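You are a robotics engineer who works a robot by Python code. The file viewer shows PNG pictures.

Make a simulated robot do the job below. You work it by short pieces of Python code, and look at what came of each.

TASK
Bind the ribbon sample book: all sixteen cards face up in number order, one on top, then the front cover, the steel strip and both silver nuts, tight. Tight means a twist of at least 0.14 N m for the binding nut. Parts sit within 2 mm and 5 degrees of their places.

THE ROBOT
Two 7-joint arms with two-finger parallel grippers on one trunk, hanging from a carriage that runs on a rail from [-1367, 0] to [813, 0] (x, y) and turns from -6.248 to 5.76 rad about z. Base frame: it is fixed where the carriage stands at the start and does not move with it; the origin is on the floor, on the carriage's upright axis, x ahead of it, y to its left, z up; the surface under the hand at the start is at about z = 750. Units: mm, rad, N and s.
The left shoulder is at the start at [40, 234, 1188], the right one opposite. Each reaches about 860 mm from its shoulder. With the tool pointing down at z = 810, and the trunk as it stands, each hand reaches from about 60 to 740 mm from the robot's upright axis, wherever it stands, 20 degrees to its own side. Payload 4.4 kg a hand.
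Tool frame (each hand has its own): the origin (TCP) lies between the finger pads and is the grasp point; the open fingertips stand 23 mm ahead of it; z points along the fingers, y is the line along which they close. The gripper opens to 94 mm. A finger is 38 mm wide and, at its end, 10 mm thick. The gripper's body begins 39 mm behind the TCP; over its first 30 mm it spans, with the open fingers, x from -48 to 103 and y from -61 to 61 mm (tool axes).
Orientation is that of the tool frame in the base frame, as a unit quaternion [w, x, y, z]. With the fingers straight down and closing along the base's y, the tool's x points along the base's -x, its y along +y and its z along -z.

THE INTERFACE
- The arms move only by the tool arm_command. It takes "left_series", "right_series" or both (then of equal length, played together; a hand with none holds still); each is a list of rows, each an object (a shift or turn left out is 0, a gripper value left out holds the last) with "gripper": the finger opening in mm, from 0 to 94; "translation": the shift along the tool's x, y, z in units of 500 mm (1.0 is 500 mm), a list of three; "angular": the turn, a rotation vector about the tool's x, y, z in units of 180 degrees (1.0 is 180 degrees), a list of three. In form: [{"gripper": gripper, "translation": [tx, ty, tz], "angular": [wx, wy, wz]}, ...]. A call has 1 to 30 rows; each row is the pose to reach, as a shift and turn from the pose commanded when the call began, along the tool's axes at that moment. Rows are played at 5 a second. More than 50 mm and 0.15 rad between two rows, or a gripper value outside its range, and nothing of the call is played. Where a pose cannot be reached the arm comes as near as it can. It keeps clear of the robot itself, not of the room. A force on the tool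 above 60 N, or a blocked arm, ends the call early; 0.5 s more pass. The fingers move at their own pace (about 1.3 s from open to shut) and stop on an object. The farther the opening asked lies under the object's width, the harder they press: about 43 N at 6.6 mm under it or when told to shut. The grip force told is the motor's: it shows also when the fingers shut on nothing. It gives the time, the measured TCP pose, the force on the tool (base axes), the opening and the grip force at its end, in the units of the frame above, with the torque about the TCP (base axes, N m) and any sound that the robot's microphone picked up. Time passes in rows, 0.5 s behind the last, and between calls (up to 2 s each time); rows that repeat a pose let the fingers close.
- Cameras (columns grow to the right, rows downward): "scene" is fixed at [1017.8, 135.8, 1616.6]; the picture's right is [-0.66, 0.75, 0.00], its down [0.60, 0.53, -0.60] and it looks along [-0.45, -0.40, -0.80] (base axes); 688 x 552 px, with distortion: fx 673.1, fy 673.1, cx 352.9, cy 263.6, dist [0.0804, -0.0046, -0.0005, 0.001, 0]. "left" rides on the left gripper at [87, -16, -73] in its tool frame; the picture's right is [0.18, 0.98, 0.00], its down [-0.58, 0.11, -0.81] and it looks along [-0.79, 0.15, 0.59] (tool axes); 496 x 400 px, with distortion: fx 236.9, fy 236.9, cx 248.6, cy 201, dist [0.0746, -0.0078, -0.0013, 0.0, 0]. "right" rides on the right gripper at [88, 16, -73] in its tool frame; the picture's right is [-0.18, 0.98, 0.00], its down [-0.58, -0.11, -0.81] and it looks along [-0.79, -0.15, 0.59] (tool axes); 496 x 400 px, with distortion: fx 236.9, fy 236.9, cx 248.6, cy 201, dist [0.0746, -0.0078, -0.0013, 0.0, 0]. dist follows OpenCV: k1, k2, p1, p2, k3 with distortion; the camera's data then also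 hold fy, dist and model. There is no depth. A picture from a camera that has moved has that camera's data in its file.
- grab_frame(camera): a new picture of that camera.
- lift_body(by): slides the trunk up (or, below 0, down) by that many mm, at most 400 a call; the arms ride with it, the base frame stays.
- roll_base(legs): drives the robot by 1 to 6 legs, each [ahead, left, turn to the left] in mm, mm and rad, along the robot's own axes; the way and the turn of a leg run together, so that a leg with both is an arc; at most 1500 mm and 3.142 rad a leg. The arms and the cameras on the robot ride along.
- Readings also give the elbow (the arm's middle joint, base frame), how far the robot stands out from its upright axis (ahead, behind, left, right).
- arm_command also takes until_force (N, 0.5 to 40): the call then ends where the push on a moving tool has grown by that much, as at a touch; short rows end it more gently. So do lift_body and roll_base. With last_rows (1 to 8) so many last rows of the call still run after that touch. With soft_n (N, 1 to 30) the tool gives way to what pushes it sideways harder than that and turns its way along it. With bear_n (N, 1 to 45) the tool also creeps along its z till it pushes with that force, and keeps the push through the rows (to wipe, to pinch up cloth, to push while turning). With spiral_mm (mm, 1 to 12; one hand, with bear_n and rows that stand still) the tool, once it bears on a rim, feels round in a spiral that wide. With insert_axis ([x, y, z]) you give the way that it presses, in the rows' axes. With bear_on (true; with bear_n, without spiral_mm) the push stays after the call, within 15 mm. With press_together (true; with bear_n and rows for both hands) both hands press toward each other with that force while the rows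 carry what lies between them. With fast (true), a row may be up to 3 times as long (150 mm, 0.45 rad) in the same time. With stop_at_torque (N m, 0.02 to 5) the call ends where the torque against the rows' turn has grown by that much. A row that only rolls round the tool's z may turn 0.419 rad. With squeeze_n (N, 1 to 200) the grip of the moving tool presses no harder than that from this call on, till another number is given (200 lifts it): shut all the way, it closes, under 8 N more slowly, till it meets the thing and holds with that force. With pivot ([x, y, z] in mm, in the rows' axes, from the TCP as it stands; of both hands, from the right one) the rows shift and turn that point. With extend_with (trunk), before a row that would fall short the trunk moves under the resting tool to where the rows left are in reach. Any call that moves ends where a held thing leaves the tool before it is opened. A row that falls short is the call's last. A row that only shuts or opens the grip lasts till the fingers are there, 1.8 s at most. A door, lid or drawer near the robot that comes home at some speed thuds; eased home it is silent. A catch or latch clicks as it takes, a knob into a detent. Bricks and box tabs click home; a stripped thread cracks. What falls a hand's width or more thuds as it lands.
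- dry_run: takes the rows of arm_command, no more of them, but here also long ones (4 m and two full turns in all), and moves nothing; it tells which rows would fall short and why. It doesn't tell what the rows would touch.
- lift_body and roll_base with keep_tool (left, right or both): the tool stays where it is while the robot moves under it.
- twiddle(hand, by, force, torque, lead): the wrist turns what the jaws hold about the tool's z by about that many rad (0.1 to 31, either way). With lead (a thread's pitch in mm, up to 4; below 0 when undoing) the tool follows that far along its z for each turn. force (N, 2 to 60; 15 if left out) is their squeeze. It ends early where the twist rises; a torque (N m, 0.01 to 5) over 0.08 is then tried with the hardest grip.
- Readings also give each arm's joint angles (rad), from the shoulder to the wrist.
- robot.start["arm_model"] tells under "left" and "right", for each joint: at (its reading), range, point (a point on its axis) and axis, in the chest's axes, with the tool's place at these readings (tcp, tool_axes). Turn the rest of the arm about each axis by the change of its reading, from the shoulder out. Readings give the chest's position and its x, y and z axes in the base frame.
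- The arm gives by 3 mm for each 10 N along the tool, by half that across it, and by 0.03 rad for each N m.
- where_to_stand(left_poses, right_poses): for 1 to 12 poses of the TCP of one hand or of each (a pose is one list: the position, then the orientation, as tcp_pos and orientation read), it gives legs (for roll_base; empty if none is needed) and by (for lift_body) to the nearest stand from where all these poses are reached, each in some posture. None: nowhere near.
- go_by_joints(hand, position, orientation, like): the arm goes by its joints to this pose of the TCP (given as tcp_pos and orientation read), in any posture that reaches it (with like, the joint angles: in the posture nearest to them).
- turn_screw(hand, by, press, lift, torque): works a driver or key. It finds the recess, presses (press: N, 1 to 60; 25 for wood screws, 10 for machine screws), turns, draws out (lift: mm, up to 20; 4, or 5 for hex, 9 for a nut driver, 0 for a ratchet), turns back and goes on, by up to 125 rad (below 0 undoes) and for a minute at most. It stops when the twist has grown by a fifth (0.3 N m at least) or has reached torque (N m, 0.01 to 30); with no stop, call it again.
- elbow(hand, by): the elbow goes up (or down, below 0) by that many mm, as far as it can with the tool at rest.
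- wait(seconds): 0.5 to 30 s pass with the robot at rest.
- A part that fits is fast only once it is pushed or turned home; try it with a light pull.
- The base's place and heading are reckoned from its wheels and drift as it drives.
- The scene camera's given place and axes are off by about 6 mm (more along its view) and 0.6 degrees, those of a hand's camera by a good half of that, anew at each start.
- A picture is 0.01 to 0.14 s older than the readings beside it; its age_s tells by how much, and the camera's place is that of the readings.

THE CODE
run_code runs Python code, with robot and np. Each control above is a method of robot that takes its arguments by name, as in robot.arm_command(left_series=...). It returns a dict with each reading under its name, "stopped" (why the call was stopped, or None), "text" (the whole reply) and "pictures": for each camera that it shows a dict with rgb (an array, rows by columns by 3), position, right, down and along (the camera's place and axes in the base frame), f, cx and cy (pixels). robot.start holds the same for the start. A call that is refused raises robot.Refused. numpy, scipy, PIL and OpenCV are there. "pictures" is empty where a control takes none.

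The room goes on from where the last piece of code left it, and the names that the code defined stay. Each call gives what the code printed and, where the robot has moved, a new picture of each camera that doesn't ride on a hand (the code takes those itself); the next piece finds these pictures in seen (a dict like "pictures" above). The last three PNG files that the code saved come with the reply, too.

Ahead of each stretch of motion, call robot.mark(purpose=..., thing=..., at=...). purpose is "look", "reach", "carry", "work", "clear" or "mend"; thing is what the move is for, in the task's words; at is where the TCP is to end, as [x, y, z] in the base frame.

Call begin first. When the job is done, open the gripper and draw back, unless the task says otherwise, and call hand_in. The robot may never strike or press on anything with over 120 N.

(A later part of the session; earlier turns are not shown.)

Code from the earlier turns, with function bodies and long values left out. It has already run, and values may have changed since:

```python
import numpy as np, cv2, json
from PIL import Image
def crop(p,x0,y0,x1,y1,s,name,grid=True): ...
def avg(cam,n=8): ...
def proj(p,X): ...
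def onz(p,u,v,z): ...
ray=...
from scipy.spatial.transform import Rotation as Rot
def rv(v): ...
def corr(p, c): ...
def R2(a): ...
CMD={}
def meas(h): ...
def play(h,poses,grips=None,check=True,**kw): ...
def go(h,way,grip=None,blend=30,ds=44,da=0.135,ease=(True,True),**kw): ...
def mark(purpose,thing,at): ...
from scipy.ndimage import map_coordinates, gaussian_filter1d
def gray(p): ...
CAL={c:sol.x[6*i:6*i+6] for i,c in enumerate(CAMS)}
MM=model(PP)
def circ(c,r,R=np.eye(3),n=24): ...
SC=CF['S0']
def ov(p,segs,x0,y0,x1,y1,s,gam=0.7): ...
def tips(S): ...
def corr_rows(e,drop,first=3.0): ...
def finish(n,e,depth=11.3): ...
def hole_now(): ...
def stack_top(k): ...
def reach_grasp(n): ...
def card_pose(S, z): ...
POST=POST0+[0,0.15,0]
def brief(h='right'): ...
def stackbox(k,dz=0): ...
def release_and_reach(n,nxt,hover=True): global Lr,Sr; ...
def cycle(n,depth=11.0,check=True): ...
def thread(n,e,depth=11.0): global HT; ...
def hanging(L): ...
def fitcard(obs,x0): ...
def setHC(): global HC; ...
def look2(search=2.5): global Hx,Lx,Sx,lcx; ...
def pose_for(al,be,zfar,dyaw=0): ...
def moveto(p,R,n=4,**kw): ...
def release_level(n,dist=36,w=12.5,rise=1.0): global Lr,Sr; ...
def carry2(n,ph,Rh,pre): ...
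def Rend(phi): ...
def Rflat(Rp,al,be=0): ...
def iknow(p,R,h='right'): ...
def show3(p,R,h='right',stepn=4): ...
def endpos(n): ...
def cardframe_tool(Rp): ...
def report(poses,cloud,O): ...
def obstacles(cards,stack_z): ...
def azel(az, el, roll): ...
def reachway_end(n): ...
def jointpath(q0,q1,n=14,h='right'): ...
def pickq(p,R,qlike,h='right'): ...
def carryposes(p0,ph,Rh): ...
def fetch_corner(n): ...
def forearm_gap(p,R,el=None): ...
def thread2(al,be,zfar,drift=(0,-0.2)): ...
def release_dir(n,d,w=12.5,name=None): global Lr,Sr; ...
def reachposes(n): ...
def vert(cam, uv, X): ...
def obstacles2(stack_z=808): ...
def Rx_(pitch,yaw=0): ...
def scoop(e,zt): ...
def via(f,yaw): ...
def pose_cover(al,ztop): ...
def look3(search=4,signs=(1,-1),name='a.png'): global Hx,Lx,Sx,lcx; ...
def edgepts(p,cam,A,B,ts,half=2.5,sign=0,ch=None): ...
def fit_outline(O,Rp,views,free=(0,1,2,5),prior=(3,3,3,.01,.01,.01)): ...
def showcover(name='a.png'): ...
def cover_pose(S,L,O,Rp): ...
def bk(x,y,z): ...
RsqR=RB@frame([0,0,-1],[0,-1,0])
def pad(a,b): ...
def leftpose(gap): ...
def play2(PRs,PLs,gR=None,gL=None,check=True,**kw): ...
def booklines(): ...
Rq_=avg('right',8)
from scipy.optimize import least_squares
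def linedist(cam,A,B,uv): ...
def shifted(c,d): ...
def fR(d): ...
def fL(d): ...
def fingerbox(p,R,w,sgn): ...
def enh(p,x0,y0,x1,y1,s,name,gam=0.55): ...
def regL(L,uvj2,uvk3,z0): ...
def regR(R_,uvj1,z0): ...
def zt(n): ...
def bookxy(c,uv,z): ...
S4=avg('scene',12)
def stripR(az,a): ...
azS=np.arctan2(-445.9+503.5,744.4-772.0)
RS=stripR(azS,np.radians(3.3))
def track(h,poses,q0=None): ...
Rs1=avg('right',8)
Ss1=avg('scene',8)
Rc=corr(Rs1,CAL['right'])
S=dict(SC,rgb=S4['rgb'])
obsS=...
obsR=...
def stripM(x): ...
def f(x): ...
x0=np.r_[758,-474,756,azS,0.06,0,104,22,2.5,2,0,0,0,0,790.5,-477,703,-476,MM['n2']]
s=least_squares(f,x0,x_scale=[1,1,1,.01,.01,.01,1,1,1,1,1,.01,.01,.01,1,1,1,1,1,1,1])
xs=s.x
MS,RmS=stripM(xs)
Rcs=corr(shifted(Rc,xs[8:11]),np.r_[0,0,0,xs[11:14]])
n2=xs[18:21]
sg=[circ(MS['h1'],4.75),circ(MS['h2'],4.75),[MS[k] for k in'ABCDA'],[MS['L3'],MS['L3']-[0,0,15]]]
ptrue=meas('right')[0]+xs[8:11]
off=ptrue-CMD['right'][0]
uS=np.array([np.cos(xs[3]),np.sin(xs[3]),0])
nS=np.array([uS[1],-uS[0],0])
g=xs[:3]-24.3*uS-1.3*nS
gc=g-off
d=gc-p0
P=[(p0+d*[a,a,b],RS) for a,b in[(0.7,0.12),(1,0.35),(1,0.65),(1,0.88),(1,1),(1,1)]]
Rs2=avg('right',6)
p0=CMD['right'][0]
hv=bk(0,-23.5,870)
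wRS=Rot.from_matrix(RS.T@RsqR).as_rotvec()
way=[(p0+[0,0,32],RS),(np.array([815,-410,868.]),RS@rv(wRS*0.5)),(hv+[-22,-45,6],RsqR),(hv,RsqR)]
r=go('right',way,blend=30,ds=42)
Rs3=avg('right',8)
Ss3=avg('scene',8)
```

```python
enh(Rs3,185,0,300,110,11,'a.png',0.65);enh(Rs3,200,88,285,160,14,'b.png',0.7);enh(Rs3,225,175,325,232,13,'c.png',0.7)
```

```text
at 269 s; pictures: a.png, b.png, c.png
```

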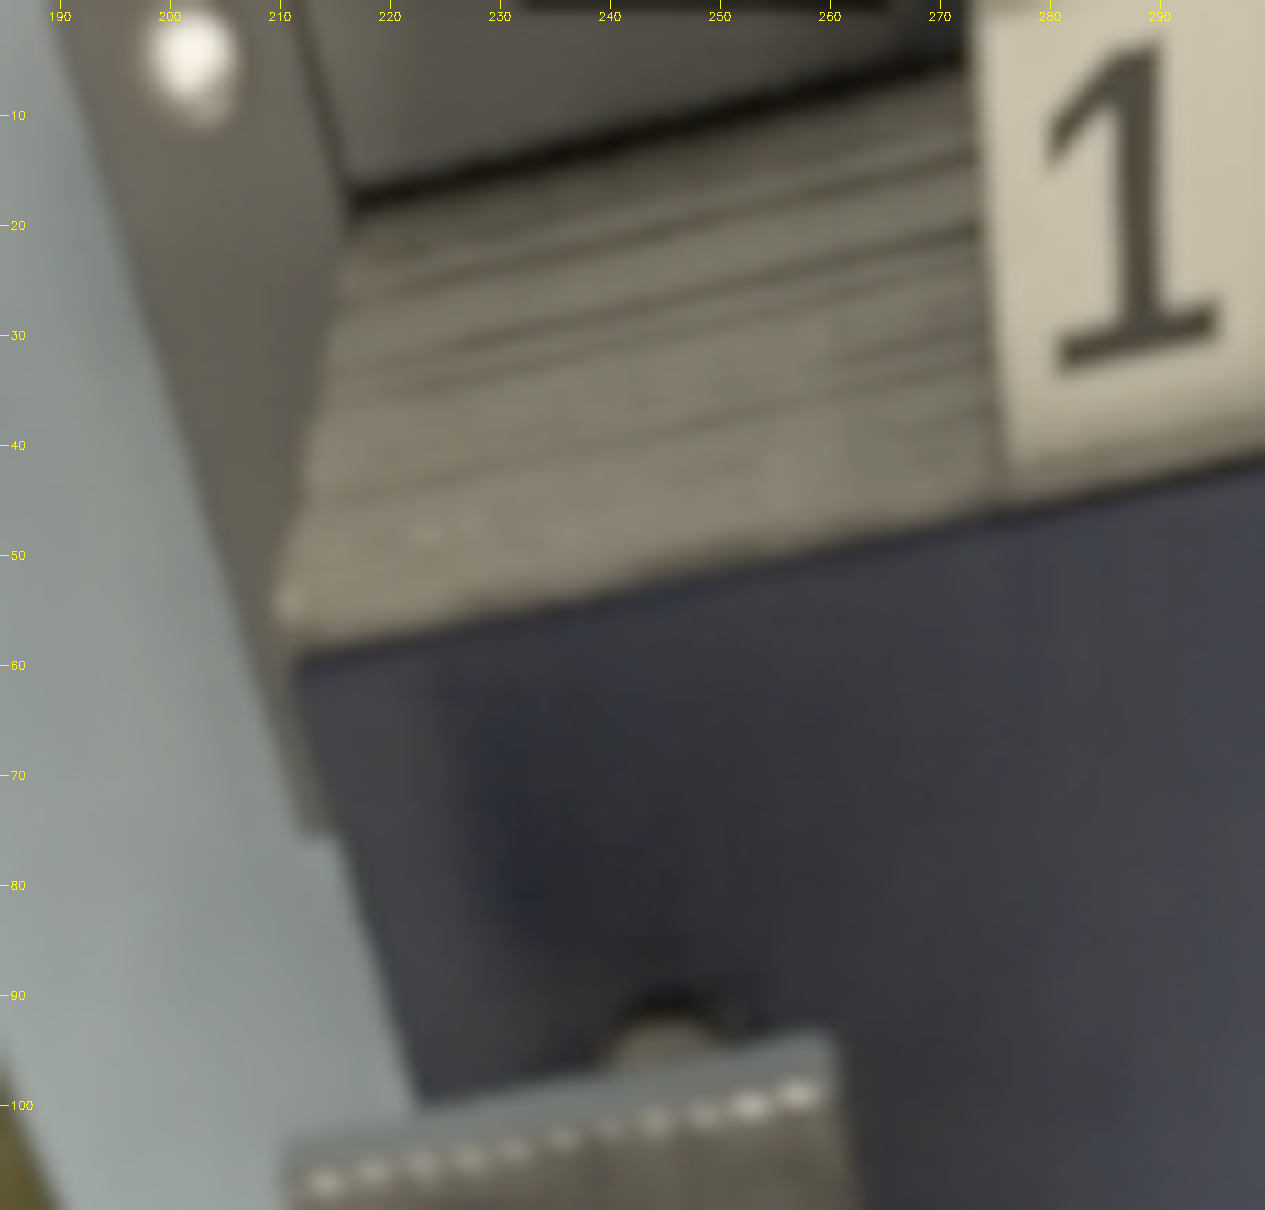

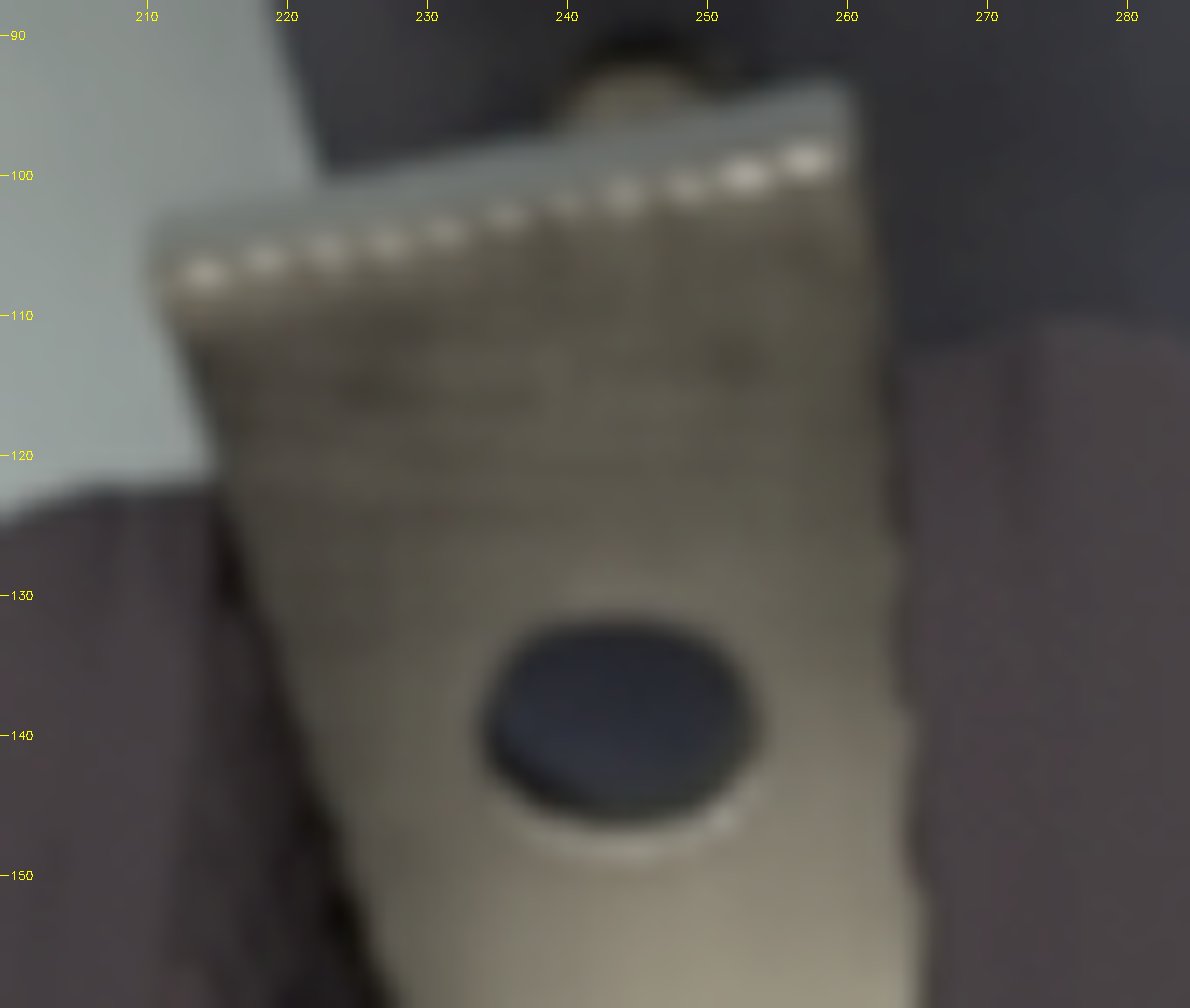

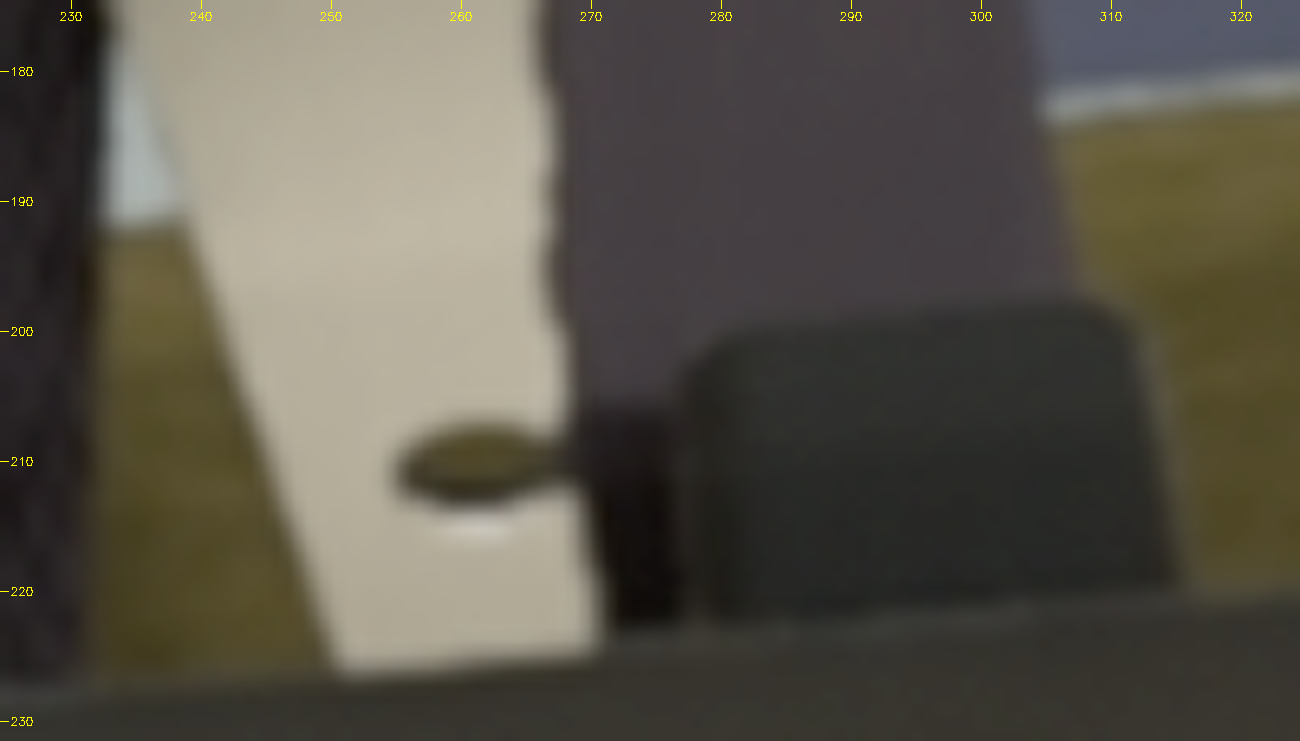

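```python
Rc=corr(Rs3,CAL['right']);S=dict(SC,rgb=Ss3['rgb'])
Rsh=shifted(Rc,np.array([1,2,0.]))
eY=edgepts(Rs3,Rsh,bk(10,55,809.7),bk(-150,55,809.7),np.linspace(0.3,0.85,10),half=4,sign=0)
print(eY.round(1))
eY=np.array([[310,180.8],[324,179.3]])
g_=np.sqrt(gray(Rs3)+5)
def vedge(u,v0,v1,sign):
    vv=np.arange(v0,v1,0.1);pr=np.mean([map_coordinates(g_,[vv,np.full_like(vv,u+k)],order=3) for k in(-1,0,1)],0);return (u,vv[(sign*np.gradient(pr)).argmax()])
eY=np.array([vedge(u,180.8-(u-310)*0.108-3,180.8-(u-310)*0.108+2,1) for u in(310,340,370,400,430,460,485)]);print(eY)
eN=np.array([vedge(u,58.8-(u-213)*0.222-3,58.8-(u-213)*0.222+3,-1) for u in(216,240,265,300,340,380,420,450)]);print(eN)
pm,Rm_=meas('right')
def model(x):
    c=corr(shifted(Rc,x[:3]),np.r_[0,0,0,x[3:6]])
    cs=x[6:9];Rm=rv([0,0,x[9]])@rv([0,-x[10],0])@rv([x[11],0,0]);L,W=103.7,21.9
    P={'A':(-L/2,-W/2),'B':(-L/2,W/2),'C':(L/2,W/2),'D':(L/2,-W/2),'h1':(-32,0),'h2':(32,0)}
    return c,{k:cs+Rm@[a,b,0] for k,(a,b) in P.items()},Rm
def f(x):
    c,M,Rm=model(x);r=[]
    for k,uv in{'A':(210.2,107.3),'B':(260.7,97.8),'h1':(243.9,139.9),'h2':(261.6,211.2)}.items():r+=list(proj(c,M[k])[0]-uv)
    r+=[linedist(c,M['A'],M['D'],uv) for uv in[(240,195),(250,223)]]
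    for k,uv in{'h2':(214.3,487.3),'C':(233.5,492.2),'D':(218.9,506.7)}.items():r+=list(1.5*(proj(S,M[k])[0]-uv))
    r+=[1.5*linedist(S,M['A'],M['D'],(192,478.7)),1.5*linedist(S,M['B'],M['C'],(206,465.2))]
    r+=list(0.5*(proj(c,MM['j3'])[0]-(202.3,5.3)))
    dx,dy,dr=x[12:15]
    cv=lambda a,b,z:bk(a+dx-dr*b,b+dy+dr*a,z)
    r+=[0.6*linedist(c,cv(20,55,809.7),cv(-215,55,809.7),uv) for uv in eY]
    r+=[0.6*linedist(c,cv(20,-55,806.9),cv(-215,-55,806.9),uv) for uv in eN]
    r+=[linedist(c,cv(15,-60,809.7),cv(15,55,809.7),uv) for uv in[(212,63),(222.3,99)]]
    r+=list((x[:3]-[1,1.5,0])/2*0.4)+list(x[3:6]/0.004*0.4)+[dx,dy,dr*200,x[11]/0.02*0.4]
    return np.array(r)
x0=np.r_[1,1.5,0,0,0,0,bk(0,0,852),np.pi/2,0,0,0,0,0]
s=least_squares(f,x0,x_scale=[1,1,1,.01,.01,.01,1,1,1,.01,.01,.01,1,1,.01]);x=s.x;print(x.round(3),s.fun.round(1))
c,M,Rm=model(x);print('h1',M['h1']-POST[0],'h2',M['h2']-POST[1],POST)
print('in tool',[(Rm_.T@(M[k]-pm-x[:3])).round(1) for k in('h1','h2')],'tool z',Rm_[:,2])
sg=[circ(M['h1'],4.75),circ(M['h2'],4.75),[M[k] for k in'ABCDA'],circ(np.r_[POST[0][:2],809.7],4)]
Image.fromarray(ov(c,sg,190,75,300,230,8,0.7)).save('a.png')
Image.fromarray(ov(S,sg+[circ(POST[1],3)],180,450,250,520,14,0.7)).save('b.png')
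Image.fromarray(ov(dict(SC,rgb=Ss1['rgb']),[circ(POST[1],3),circ(POST[0],3)],170,450,240,520,14,0.7)).save('c.png')
```

```text
[[306.  183.9]
 [317.7 182.6]
 [329.3 178.8]
 [341.5 177.4]
 [354.  176. ]
 [367.1 177.1]
 [380.2 175.4]
 [393.6 173.8]
 [407.4 172.3]
 [421.6 170.7]]
[[310.   181.  ]
 [340.   177.66]
 [370.   174.12]
 [400.   170.58]
 [430.   167.14]
 [460.   163.6 ]
 [485.   160.6 ]]
[[216.    57.93]
 [240.    53.21]
 [265.    47.66]
 [300.    40.19]
 [340.    30.51]
 [380.    21.13]
 [420.    11.15]
 [450.     3.39]]
[   2.61   -0.92    1.08   -0.     -0.      0.    924.45 -178.89  852.89    1.56    0.02   -0.03   -0.25    0.88    0.  ] [ 0.3 -0.  -0.3  0.2  0.2 -0.  -0.1 -0.2  0.3 -0.2  0.1  0.1  0.3 -0.7 -0.4  0.1 -1.3  0.7 -0.2  0.4 -0.2 -0.1 -0.2 -0.2 -0.1 -0.1 -0.1  0.2  0.3  0.1  0.2
 -0.   0.1  0.1  0.  -0.2  0.   0.3 -0.5  0.2 -0.2 -0.   0.1 -0.3  0.9  0.  -0.6]
h1 [ 0.1  -2.77 30.  ] h2 [ 0.25 -2.77 31.01] [[ 924.08 -208.12  822.39]
 [ 924.48 -144.12  822.39]]
in tool [array([ 6.8,  1.8, 21.1]), array([-57.2,   1.5,  19.8])] tool z [ 0. -0. -1.]
at 269 s; pictures: a.png, b.png, c.png
```

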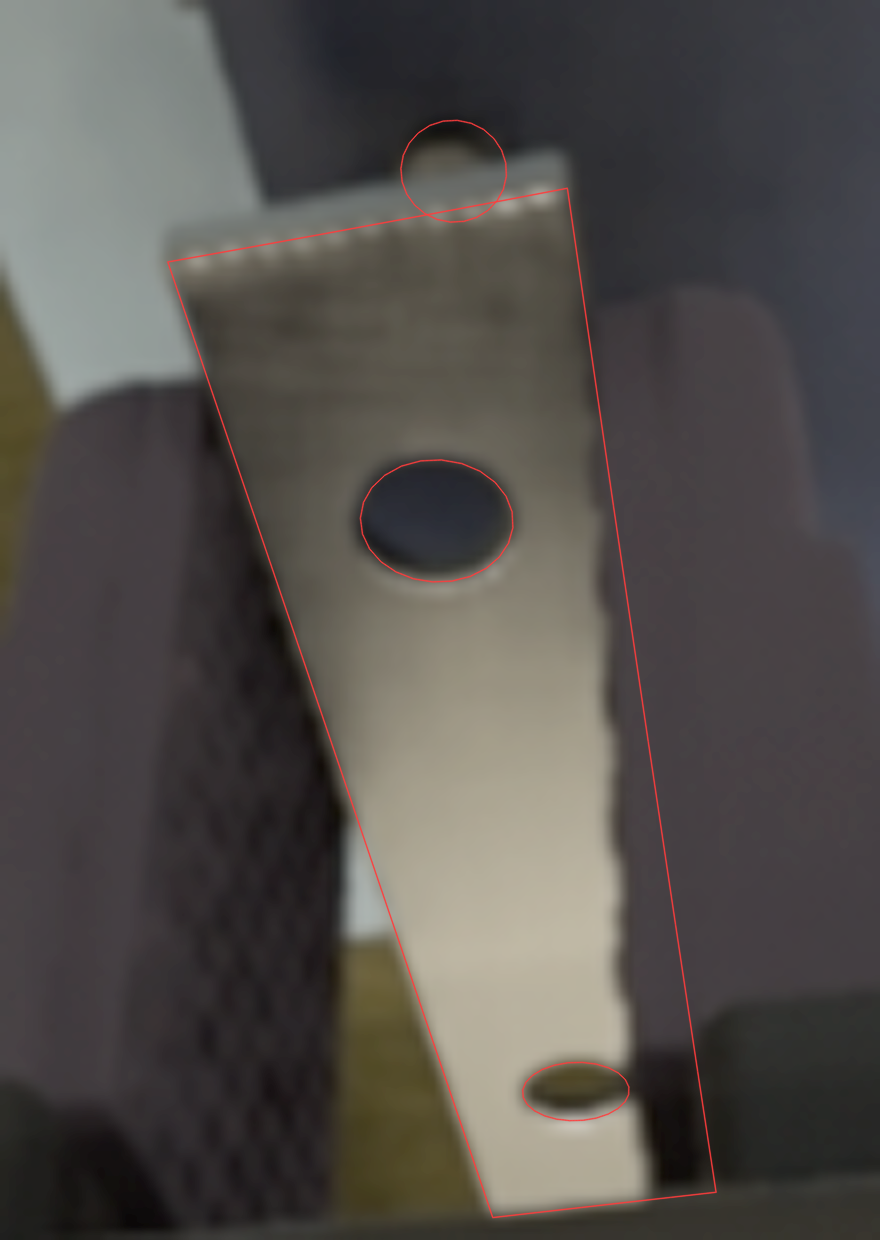

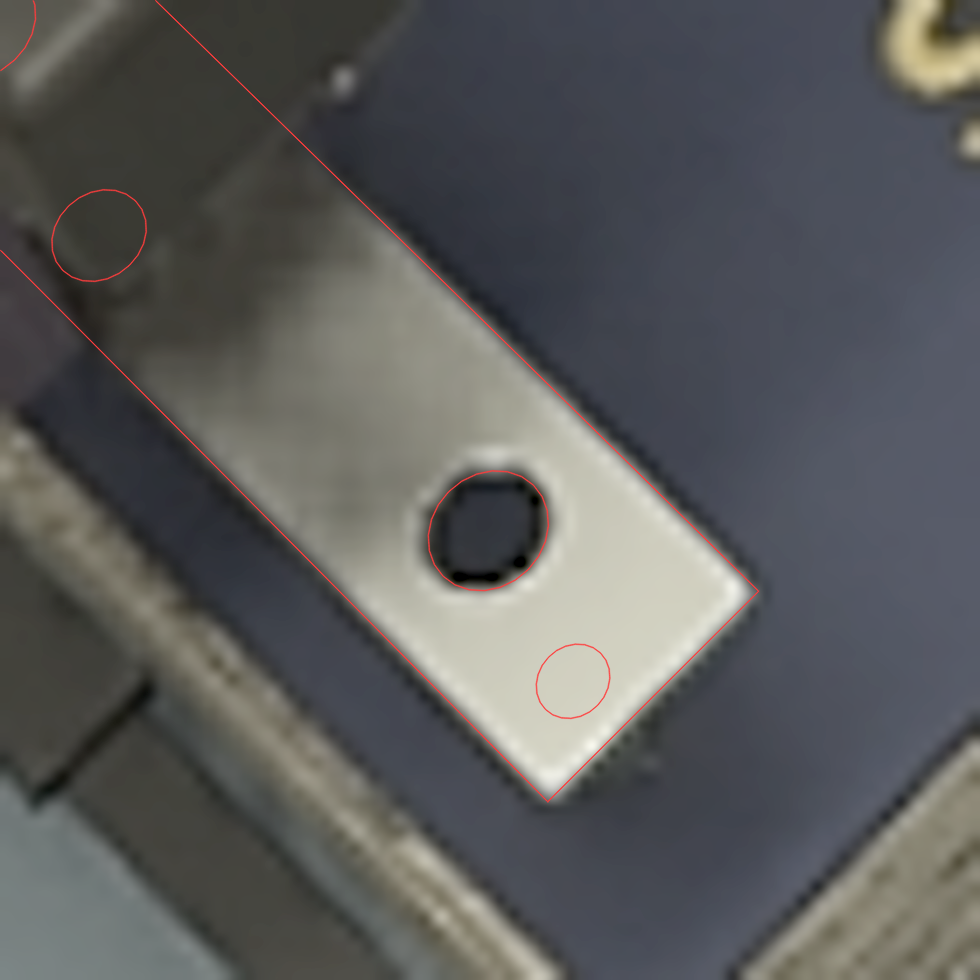

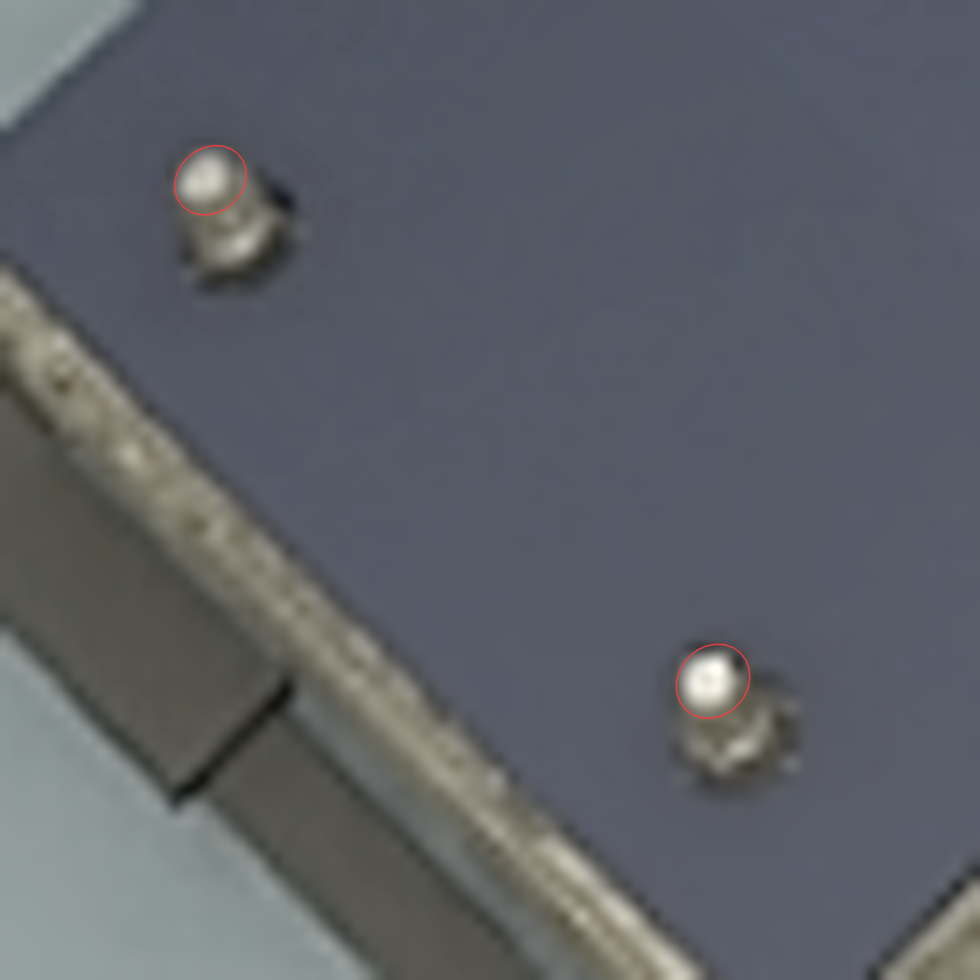

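```python
p0=CMD['right'][0];d=np.array([0.3,2.7,-32.5])
P=[(p0+d*[a,a,b],RsqR) for a,b in[(0.6,0.1),(1,0.3),(1,0.5),(1,0.68),(1,0.82),(1,0.93),(1,1)]]
mark('carry','steel strip',p0+d)
r=play('right',P,until_force=3);brief()
Rs4=avg('right',8);Ss4=avg('scene',8)
enh(Rs4,195,90,295,235,8,'r.png',0.7);enh(Ss4,185,460,250,525,15,'s.png',0.8)
```

```text
t=270.4 stop=None p=[ 924.4 -199.1  837.2] err=[-0.03 -2.03 -0.3 ] w=21.0 gf=33.3 F=[-0.1, -0.8, -0.1] T=[-0.02, -0.02, -0.04] el=[716.4, -408.6, 1143.7]
at 270 s; pictures: scene, r.png, s.png
```

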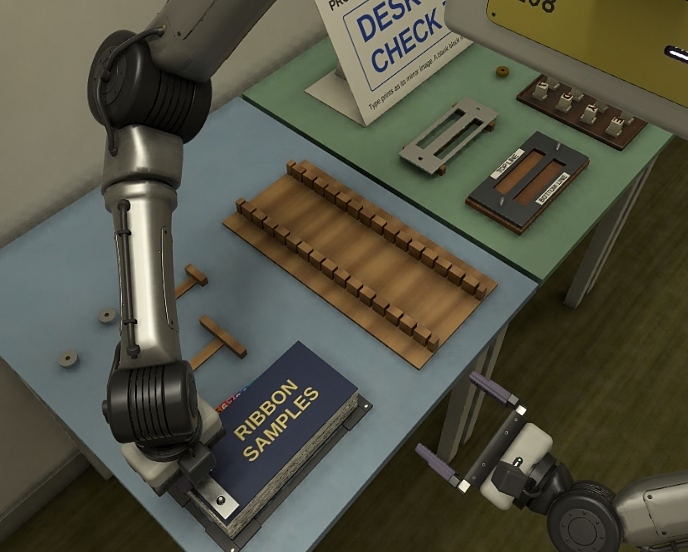

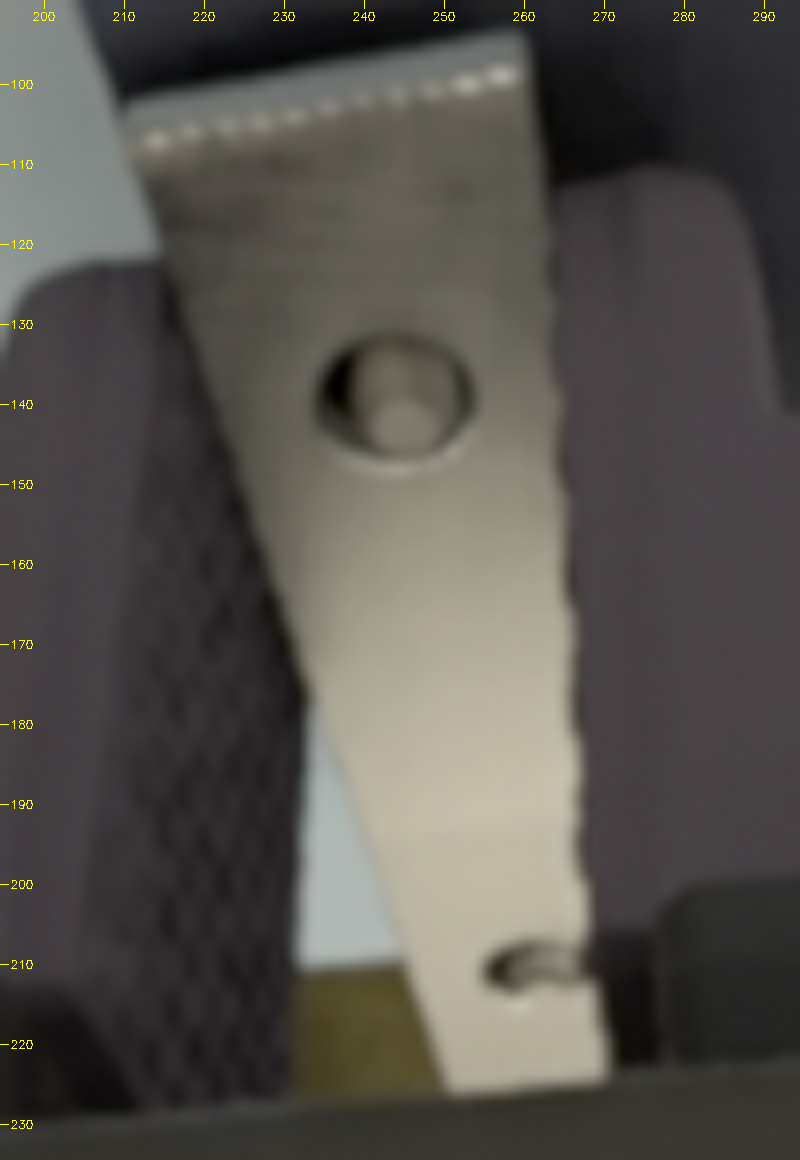

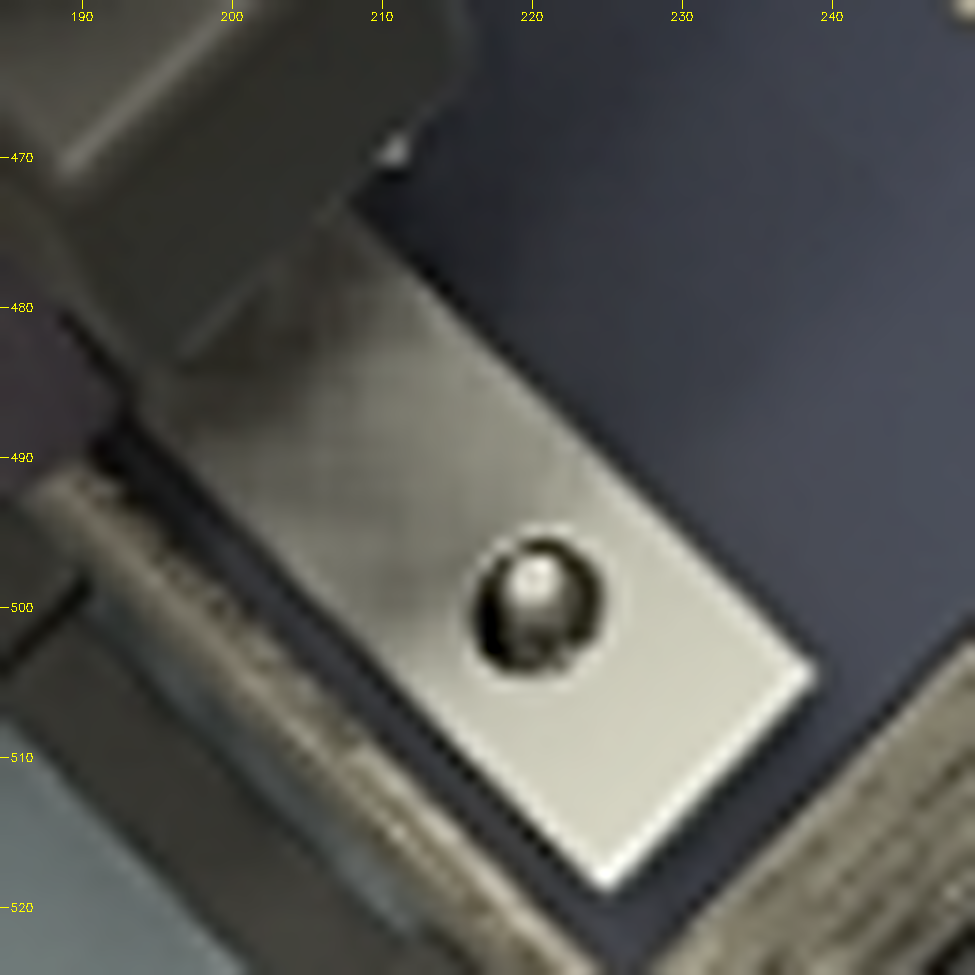

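```python
xprev=x.copy();cprev,Mprev,Rmprev=model(x)
# strip in camera frame stays; solve rigid shift + yaw of hand and strip together
S=dict(SC,rgb=Ss4['rgb'])
def moved(y):
    Rz=rv([0,0,y[3]]);T=lambda p:Rz@(np.array(p)-xprev[6:9])+xprev[6:9]+y[:3]
    c=dict(cprev);c['position']=T(cprev['position'])
    for k in('right','down','along'):c[k]=Rz@np.array(cprev[k])
    return c,{k:T(v) for k,v in Mprev.items()}
def f(y):
    c,M=moved(y);r=[]
    for k,uv in{'h2':(220.4,500.0),'C':(239.4,504.5),'D':(224.9,519.2)}.items():r+=list(proj(S,M[k])[0]-uv)
    r+=list(proj(c,POST[0]+[0.3,0,0])[0]-(245,143))
    r+=[0.5*(proj(c,POST[1]+[0.3,0,0])[0][0]-263)]
    return np.array(r)
s=least_squares(f,np.r_[0.3,2.7,-32.5,0],x_scale=[1,1,1,.01]);c,M=moved(s.x);print(s.x,s.fun.round(2))
print('h1',M['h1']-POST[0],'h2',M['h2']-POST[1],proj(S,POST[1]))
```

```text
[  0.89   3.68 -33.49   0.  ] [ 0.15  0.16 -0.13 -0.08 -0.13 -0.01  0.02 -0.   -0.22]
h1 [ 0.99  0.92 -3.49] h2 [ 1.13  0.91 -2.48] [[220.43 498.16]]
at 270 s; pictures: none, as the robot has not moved
```

```python
p0=CMD['right'][0];d=np.array([-0.8,-0.8,-8.5])
P=[(p0+d*[a,a,b],RsqR) for a,b in[(1,0.1),(1,0.3),(1,0.5),(1,0.7),(1,0.87),(1,1)]]
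mark('carry','steel strip',p0+d)
r=play('right',P,check=False,until_force=4);brief()
Rs5=avg('right',8);Ss5=avg('scene',8)
enh(Rs5,195,80,295,235,8,'r.png',0.7);enh(Ss5,185,460,250,525,15,'s.png',0.8)
```

```text
t=272.2 stop=stopped in row 6 (right hand): the force on the tool changed by as much as was asked; the commanded pose now lies on the row's line, as far along as the tool got p=[ 923.3 -200.   832. ] err=[0. 0. 0.] w=21.0 gf=32.8 F=[0.1, 0.4, 1.5] T=[-0.02, -0.01, -0.01] el=[716.9, -407.2, 1141.2] {'stopped in row 6 (right hand)': "the force on the tool changed by as much as was asked; the commanded pose now lies on the row's line, as far along as the tool got"}
at 272 s; pictures: scene, r.png, s.png
```

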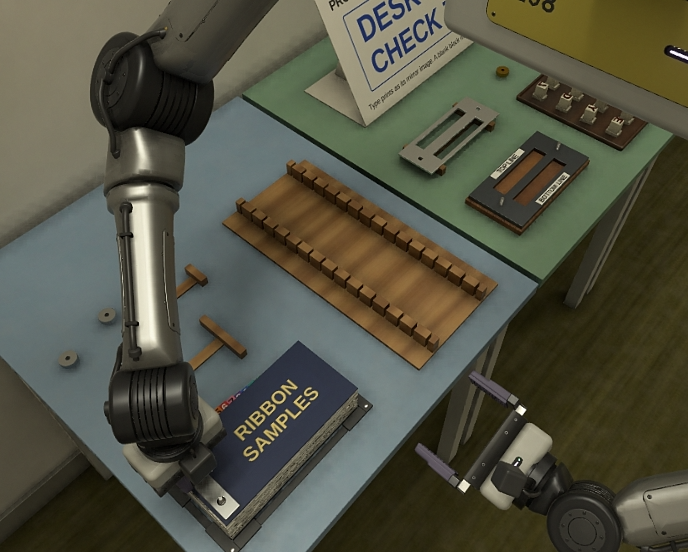

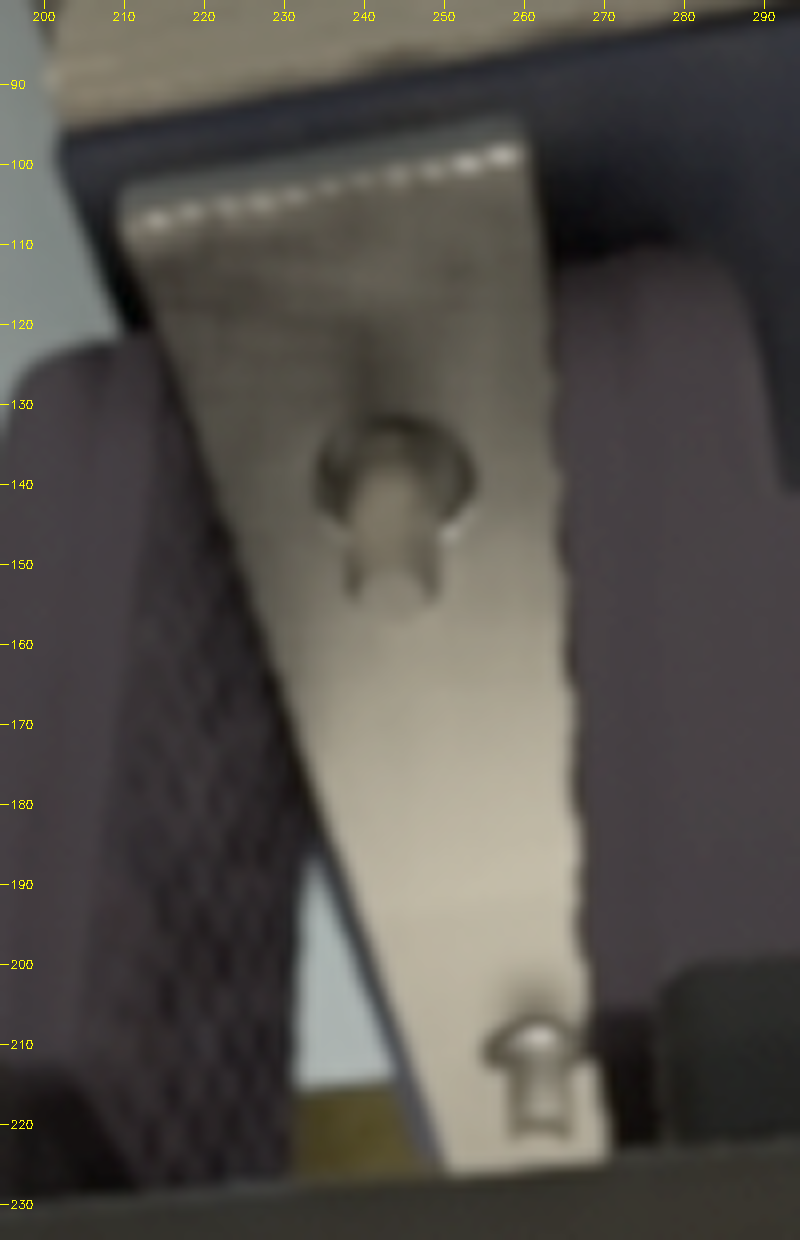

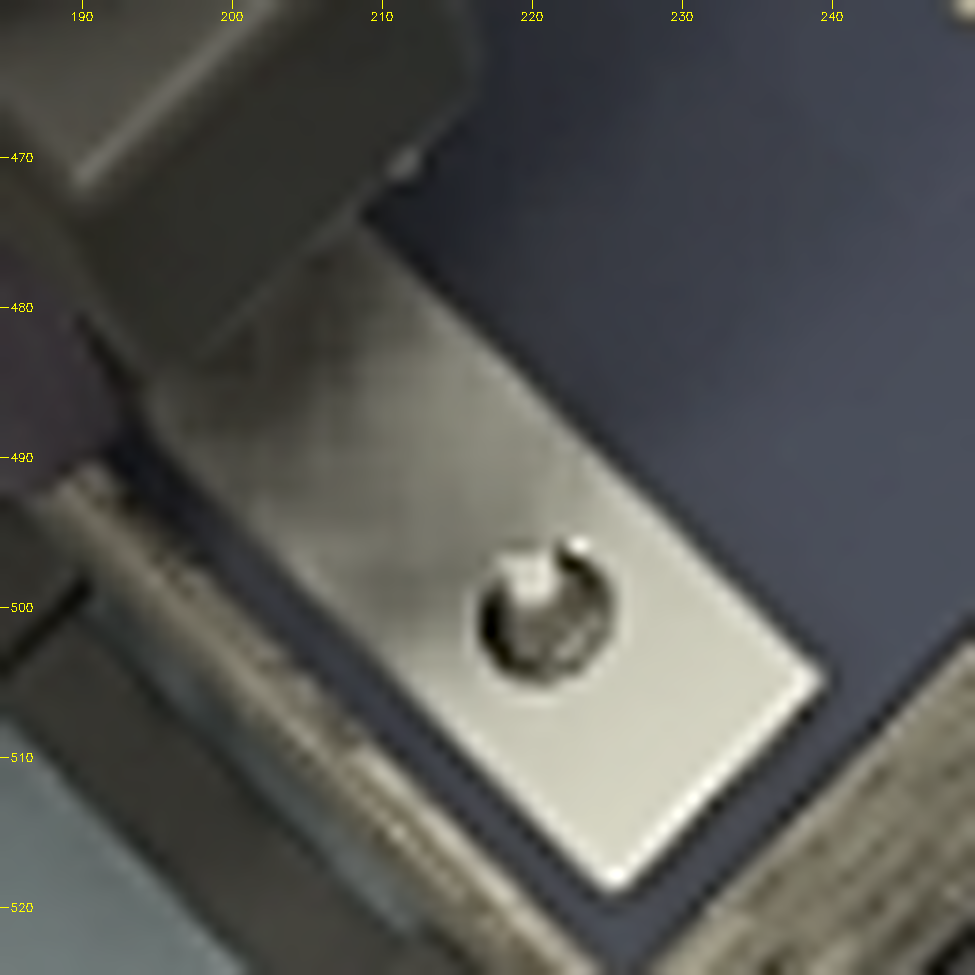

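```python
enh(Rs1,180,100,300,185,11,'a.png',0.6);enh(Rq_,195,100,290,185,12,'b.png',0.6)
print(CAL['right'])
crop(Ss1,45,295,130,375,13,'c.png')
```

```text
[ 2.03  2.8   1.26 -0.01 -0.   -0.  ]
at 272 s; pictures: a.png, b.png, c.png
```

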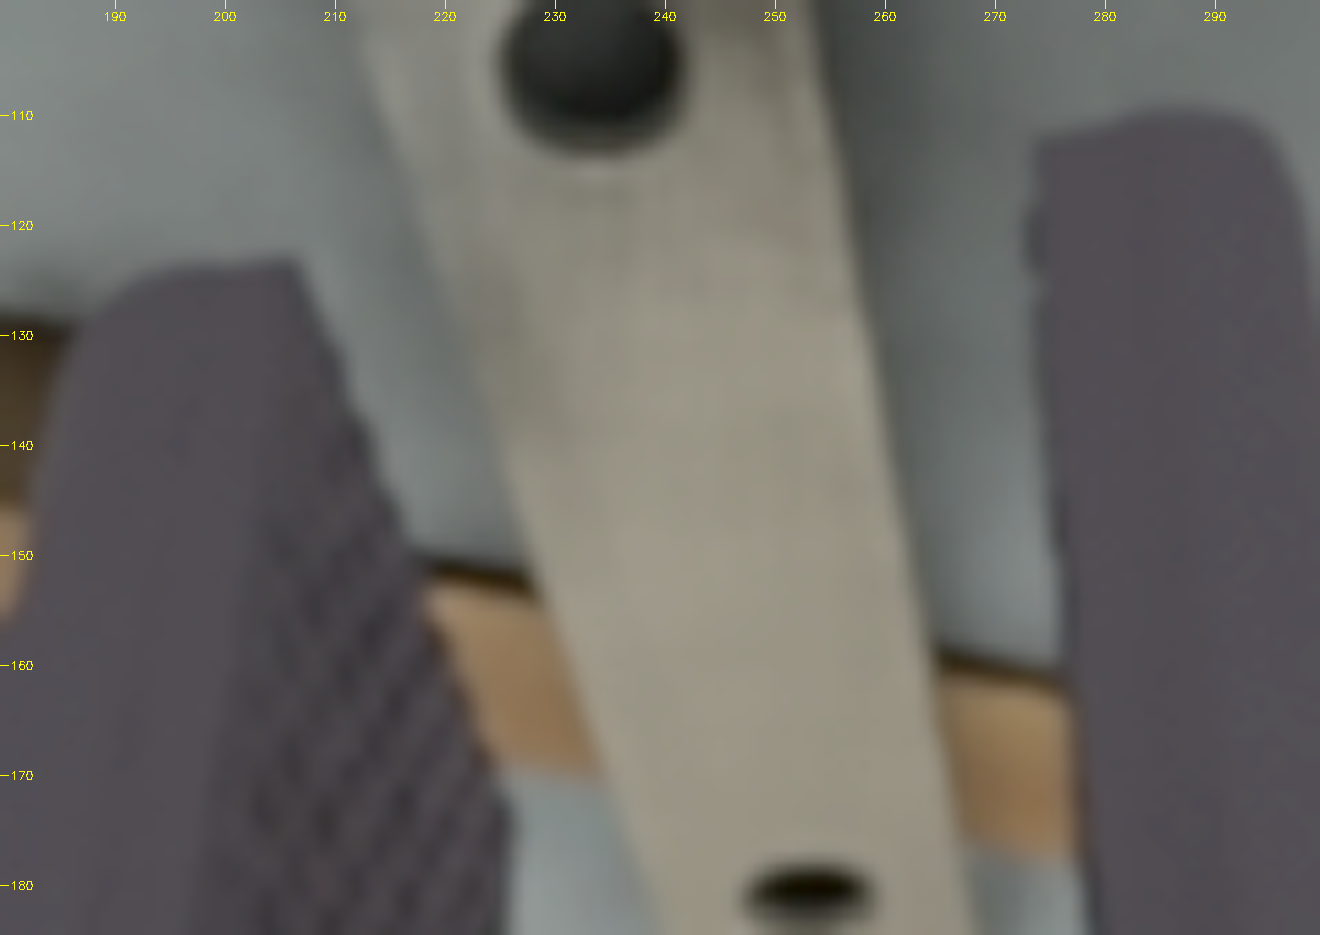

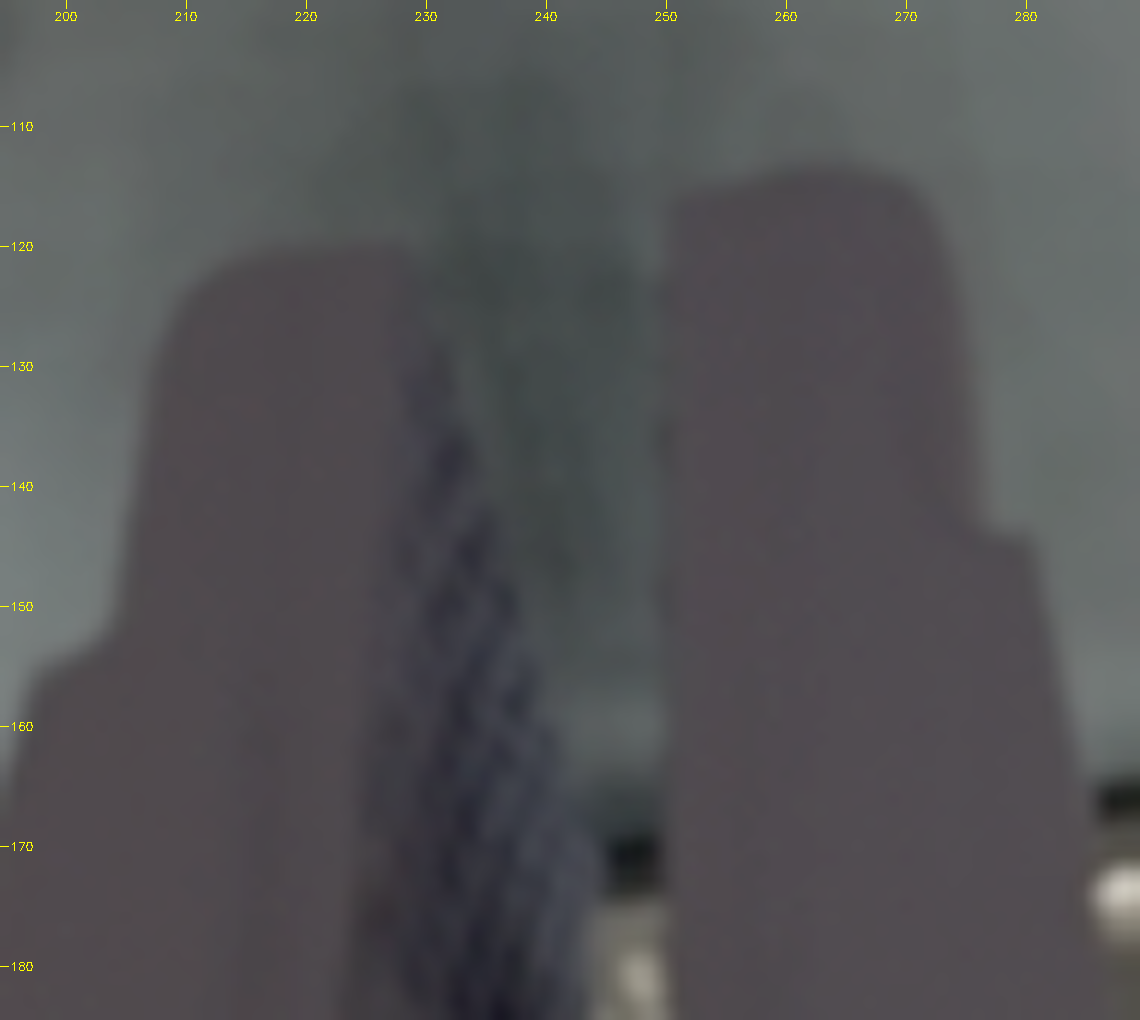

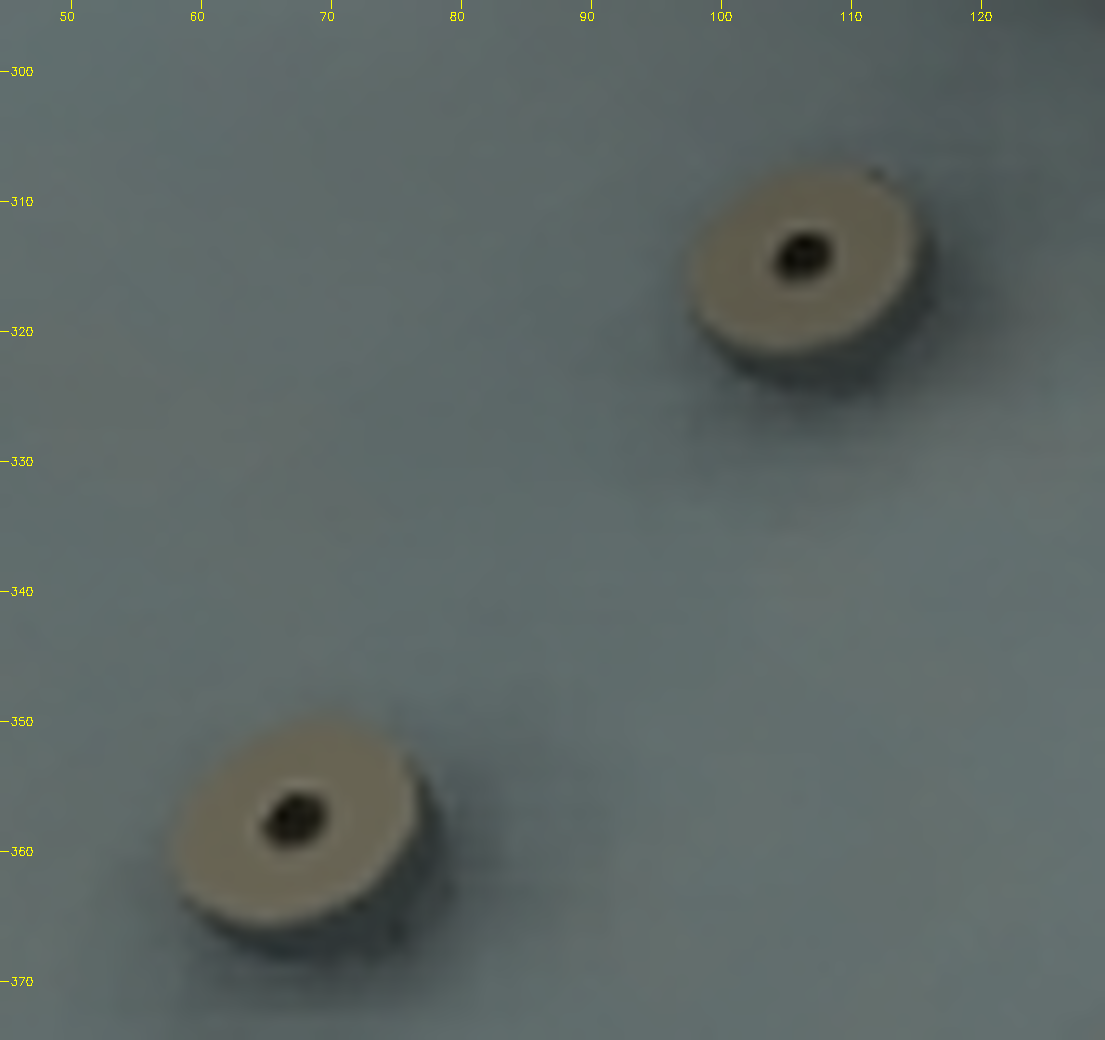

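```python
pm,Rm_=meas('right')
def totool(c,p,R):
    q=dict(c);q['position']=R.T@(np.array(c['position'])-p)
    for k in('right','down','along'):q[k]=R.T@np.array(c[k])
    return q
CT0=totool(corr(Rs5,CAL['right']),pm,Rm_);print(CT0['position'],CT0['along'], totool(Rs5,pm,Rm_)['position'])
obs=[((1,-1,30),(206.6,122.7)),((1,1,30),(273.6,111.8)),((-1,-1,30),(226,173)),((1,-1,8.8),(228.8,119.6)),((1,1,8.8),(250.3,115.7)),((-1,-1,8.8),(244.3,170))]
def f(y):
    c=shifted(CT0,y[:3]);r=[]
    for (sx,sy,w),uv in obs:r+=list(proj(c,np.array([sx*y[3],sy*(w/2+y[4]),22.5]))[0]-uv)
    return np.r_[r,(y[3]-18.5)*0.3]
s=least_squares(f,np.r_[0,0,0,18.5,0.4]);print(s.x,s.fun.round(2));dCT=s.x[:3];CT=shifted(CT0,dCT);print(CT['position'])
print('strip h1,h2 in tool:',[(np.array(v)+dCT).round(1) for v in([6.8,1.8,21.1],[-57.2,1.5,19.8])])
o1,d1=ray(SC,106.35,314.2);o2,d2=ray(Rcs,78.2,88.3)
t=np.linalg.lstsq(np.c_[d1,-d2],o2-o1,rcond=None)[0];print(o1+t[0]*d1,o2+t[1]*d2)
print(onz(SC,67.3,357.6,761.5),onz(SC,67.3,357.6,763))
```

```text
[ 83.36  19.05 -74.42] [-0.8  -0.15  0.58] [ 86.35  17.55 -72.9 ]
[-2.14 -2.34  2.63 17.17  0.56] [ 0.1   0.02  0.12  0.11  0.1  -0.33  0.09 -0.35 -0.09  0.12 -0.38  0.45 -0.4 ]
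[ 81.21  16.71 -71.79]
strip h1,h2 in tool: [array([ 4.7, -0.5, 23.7]), array([-59.3,  -0.8,  22.4])]
[ 844.93 -496.7   762.73] [ 844.53 -496.51  762.67]
[ 924.54 -478.34  761.5 ] [ 924.71 -477.25  763.  ]
at 272 s; pictures: none, as the robot has not moved
```

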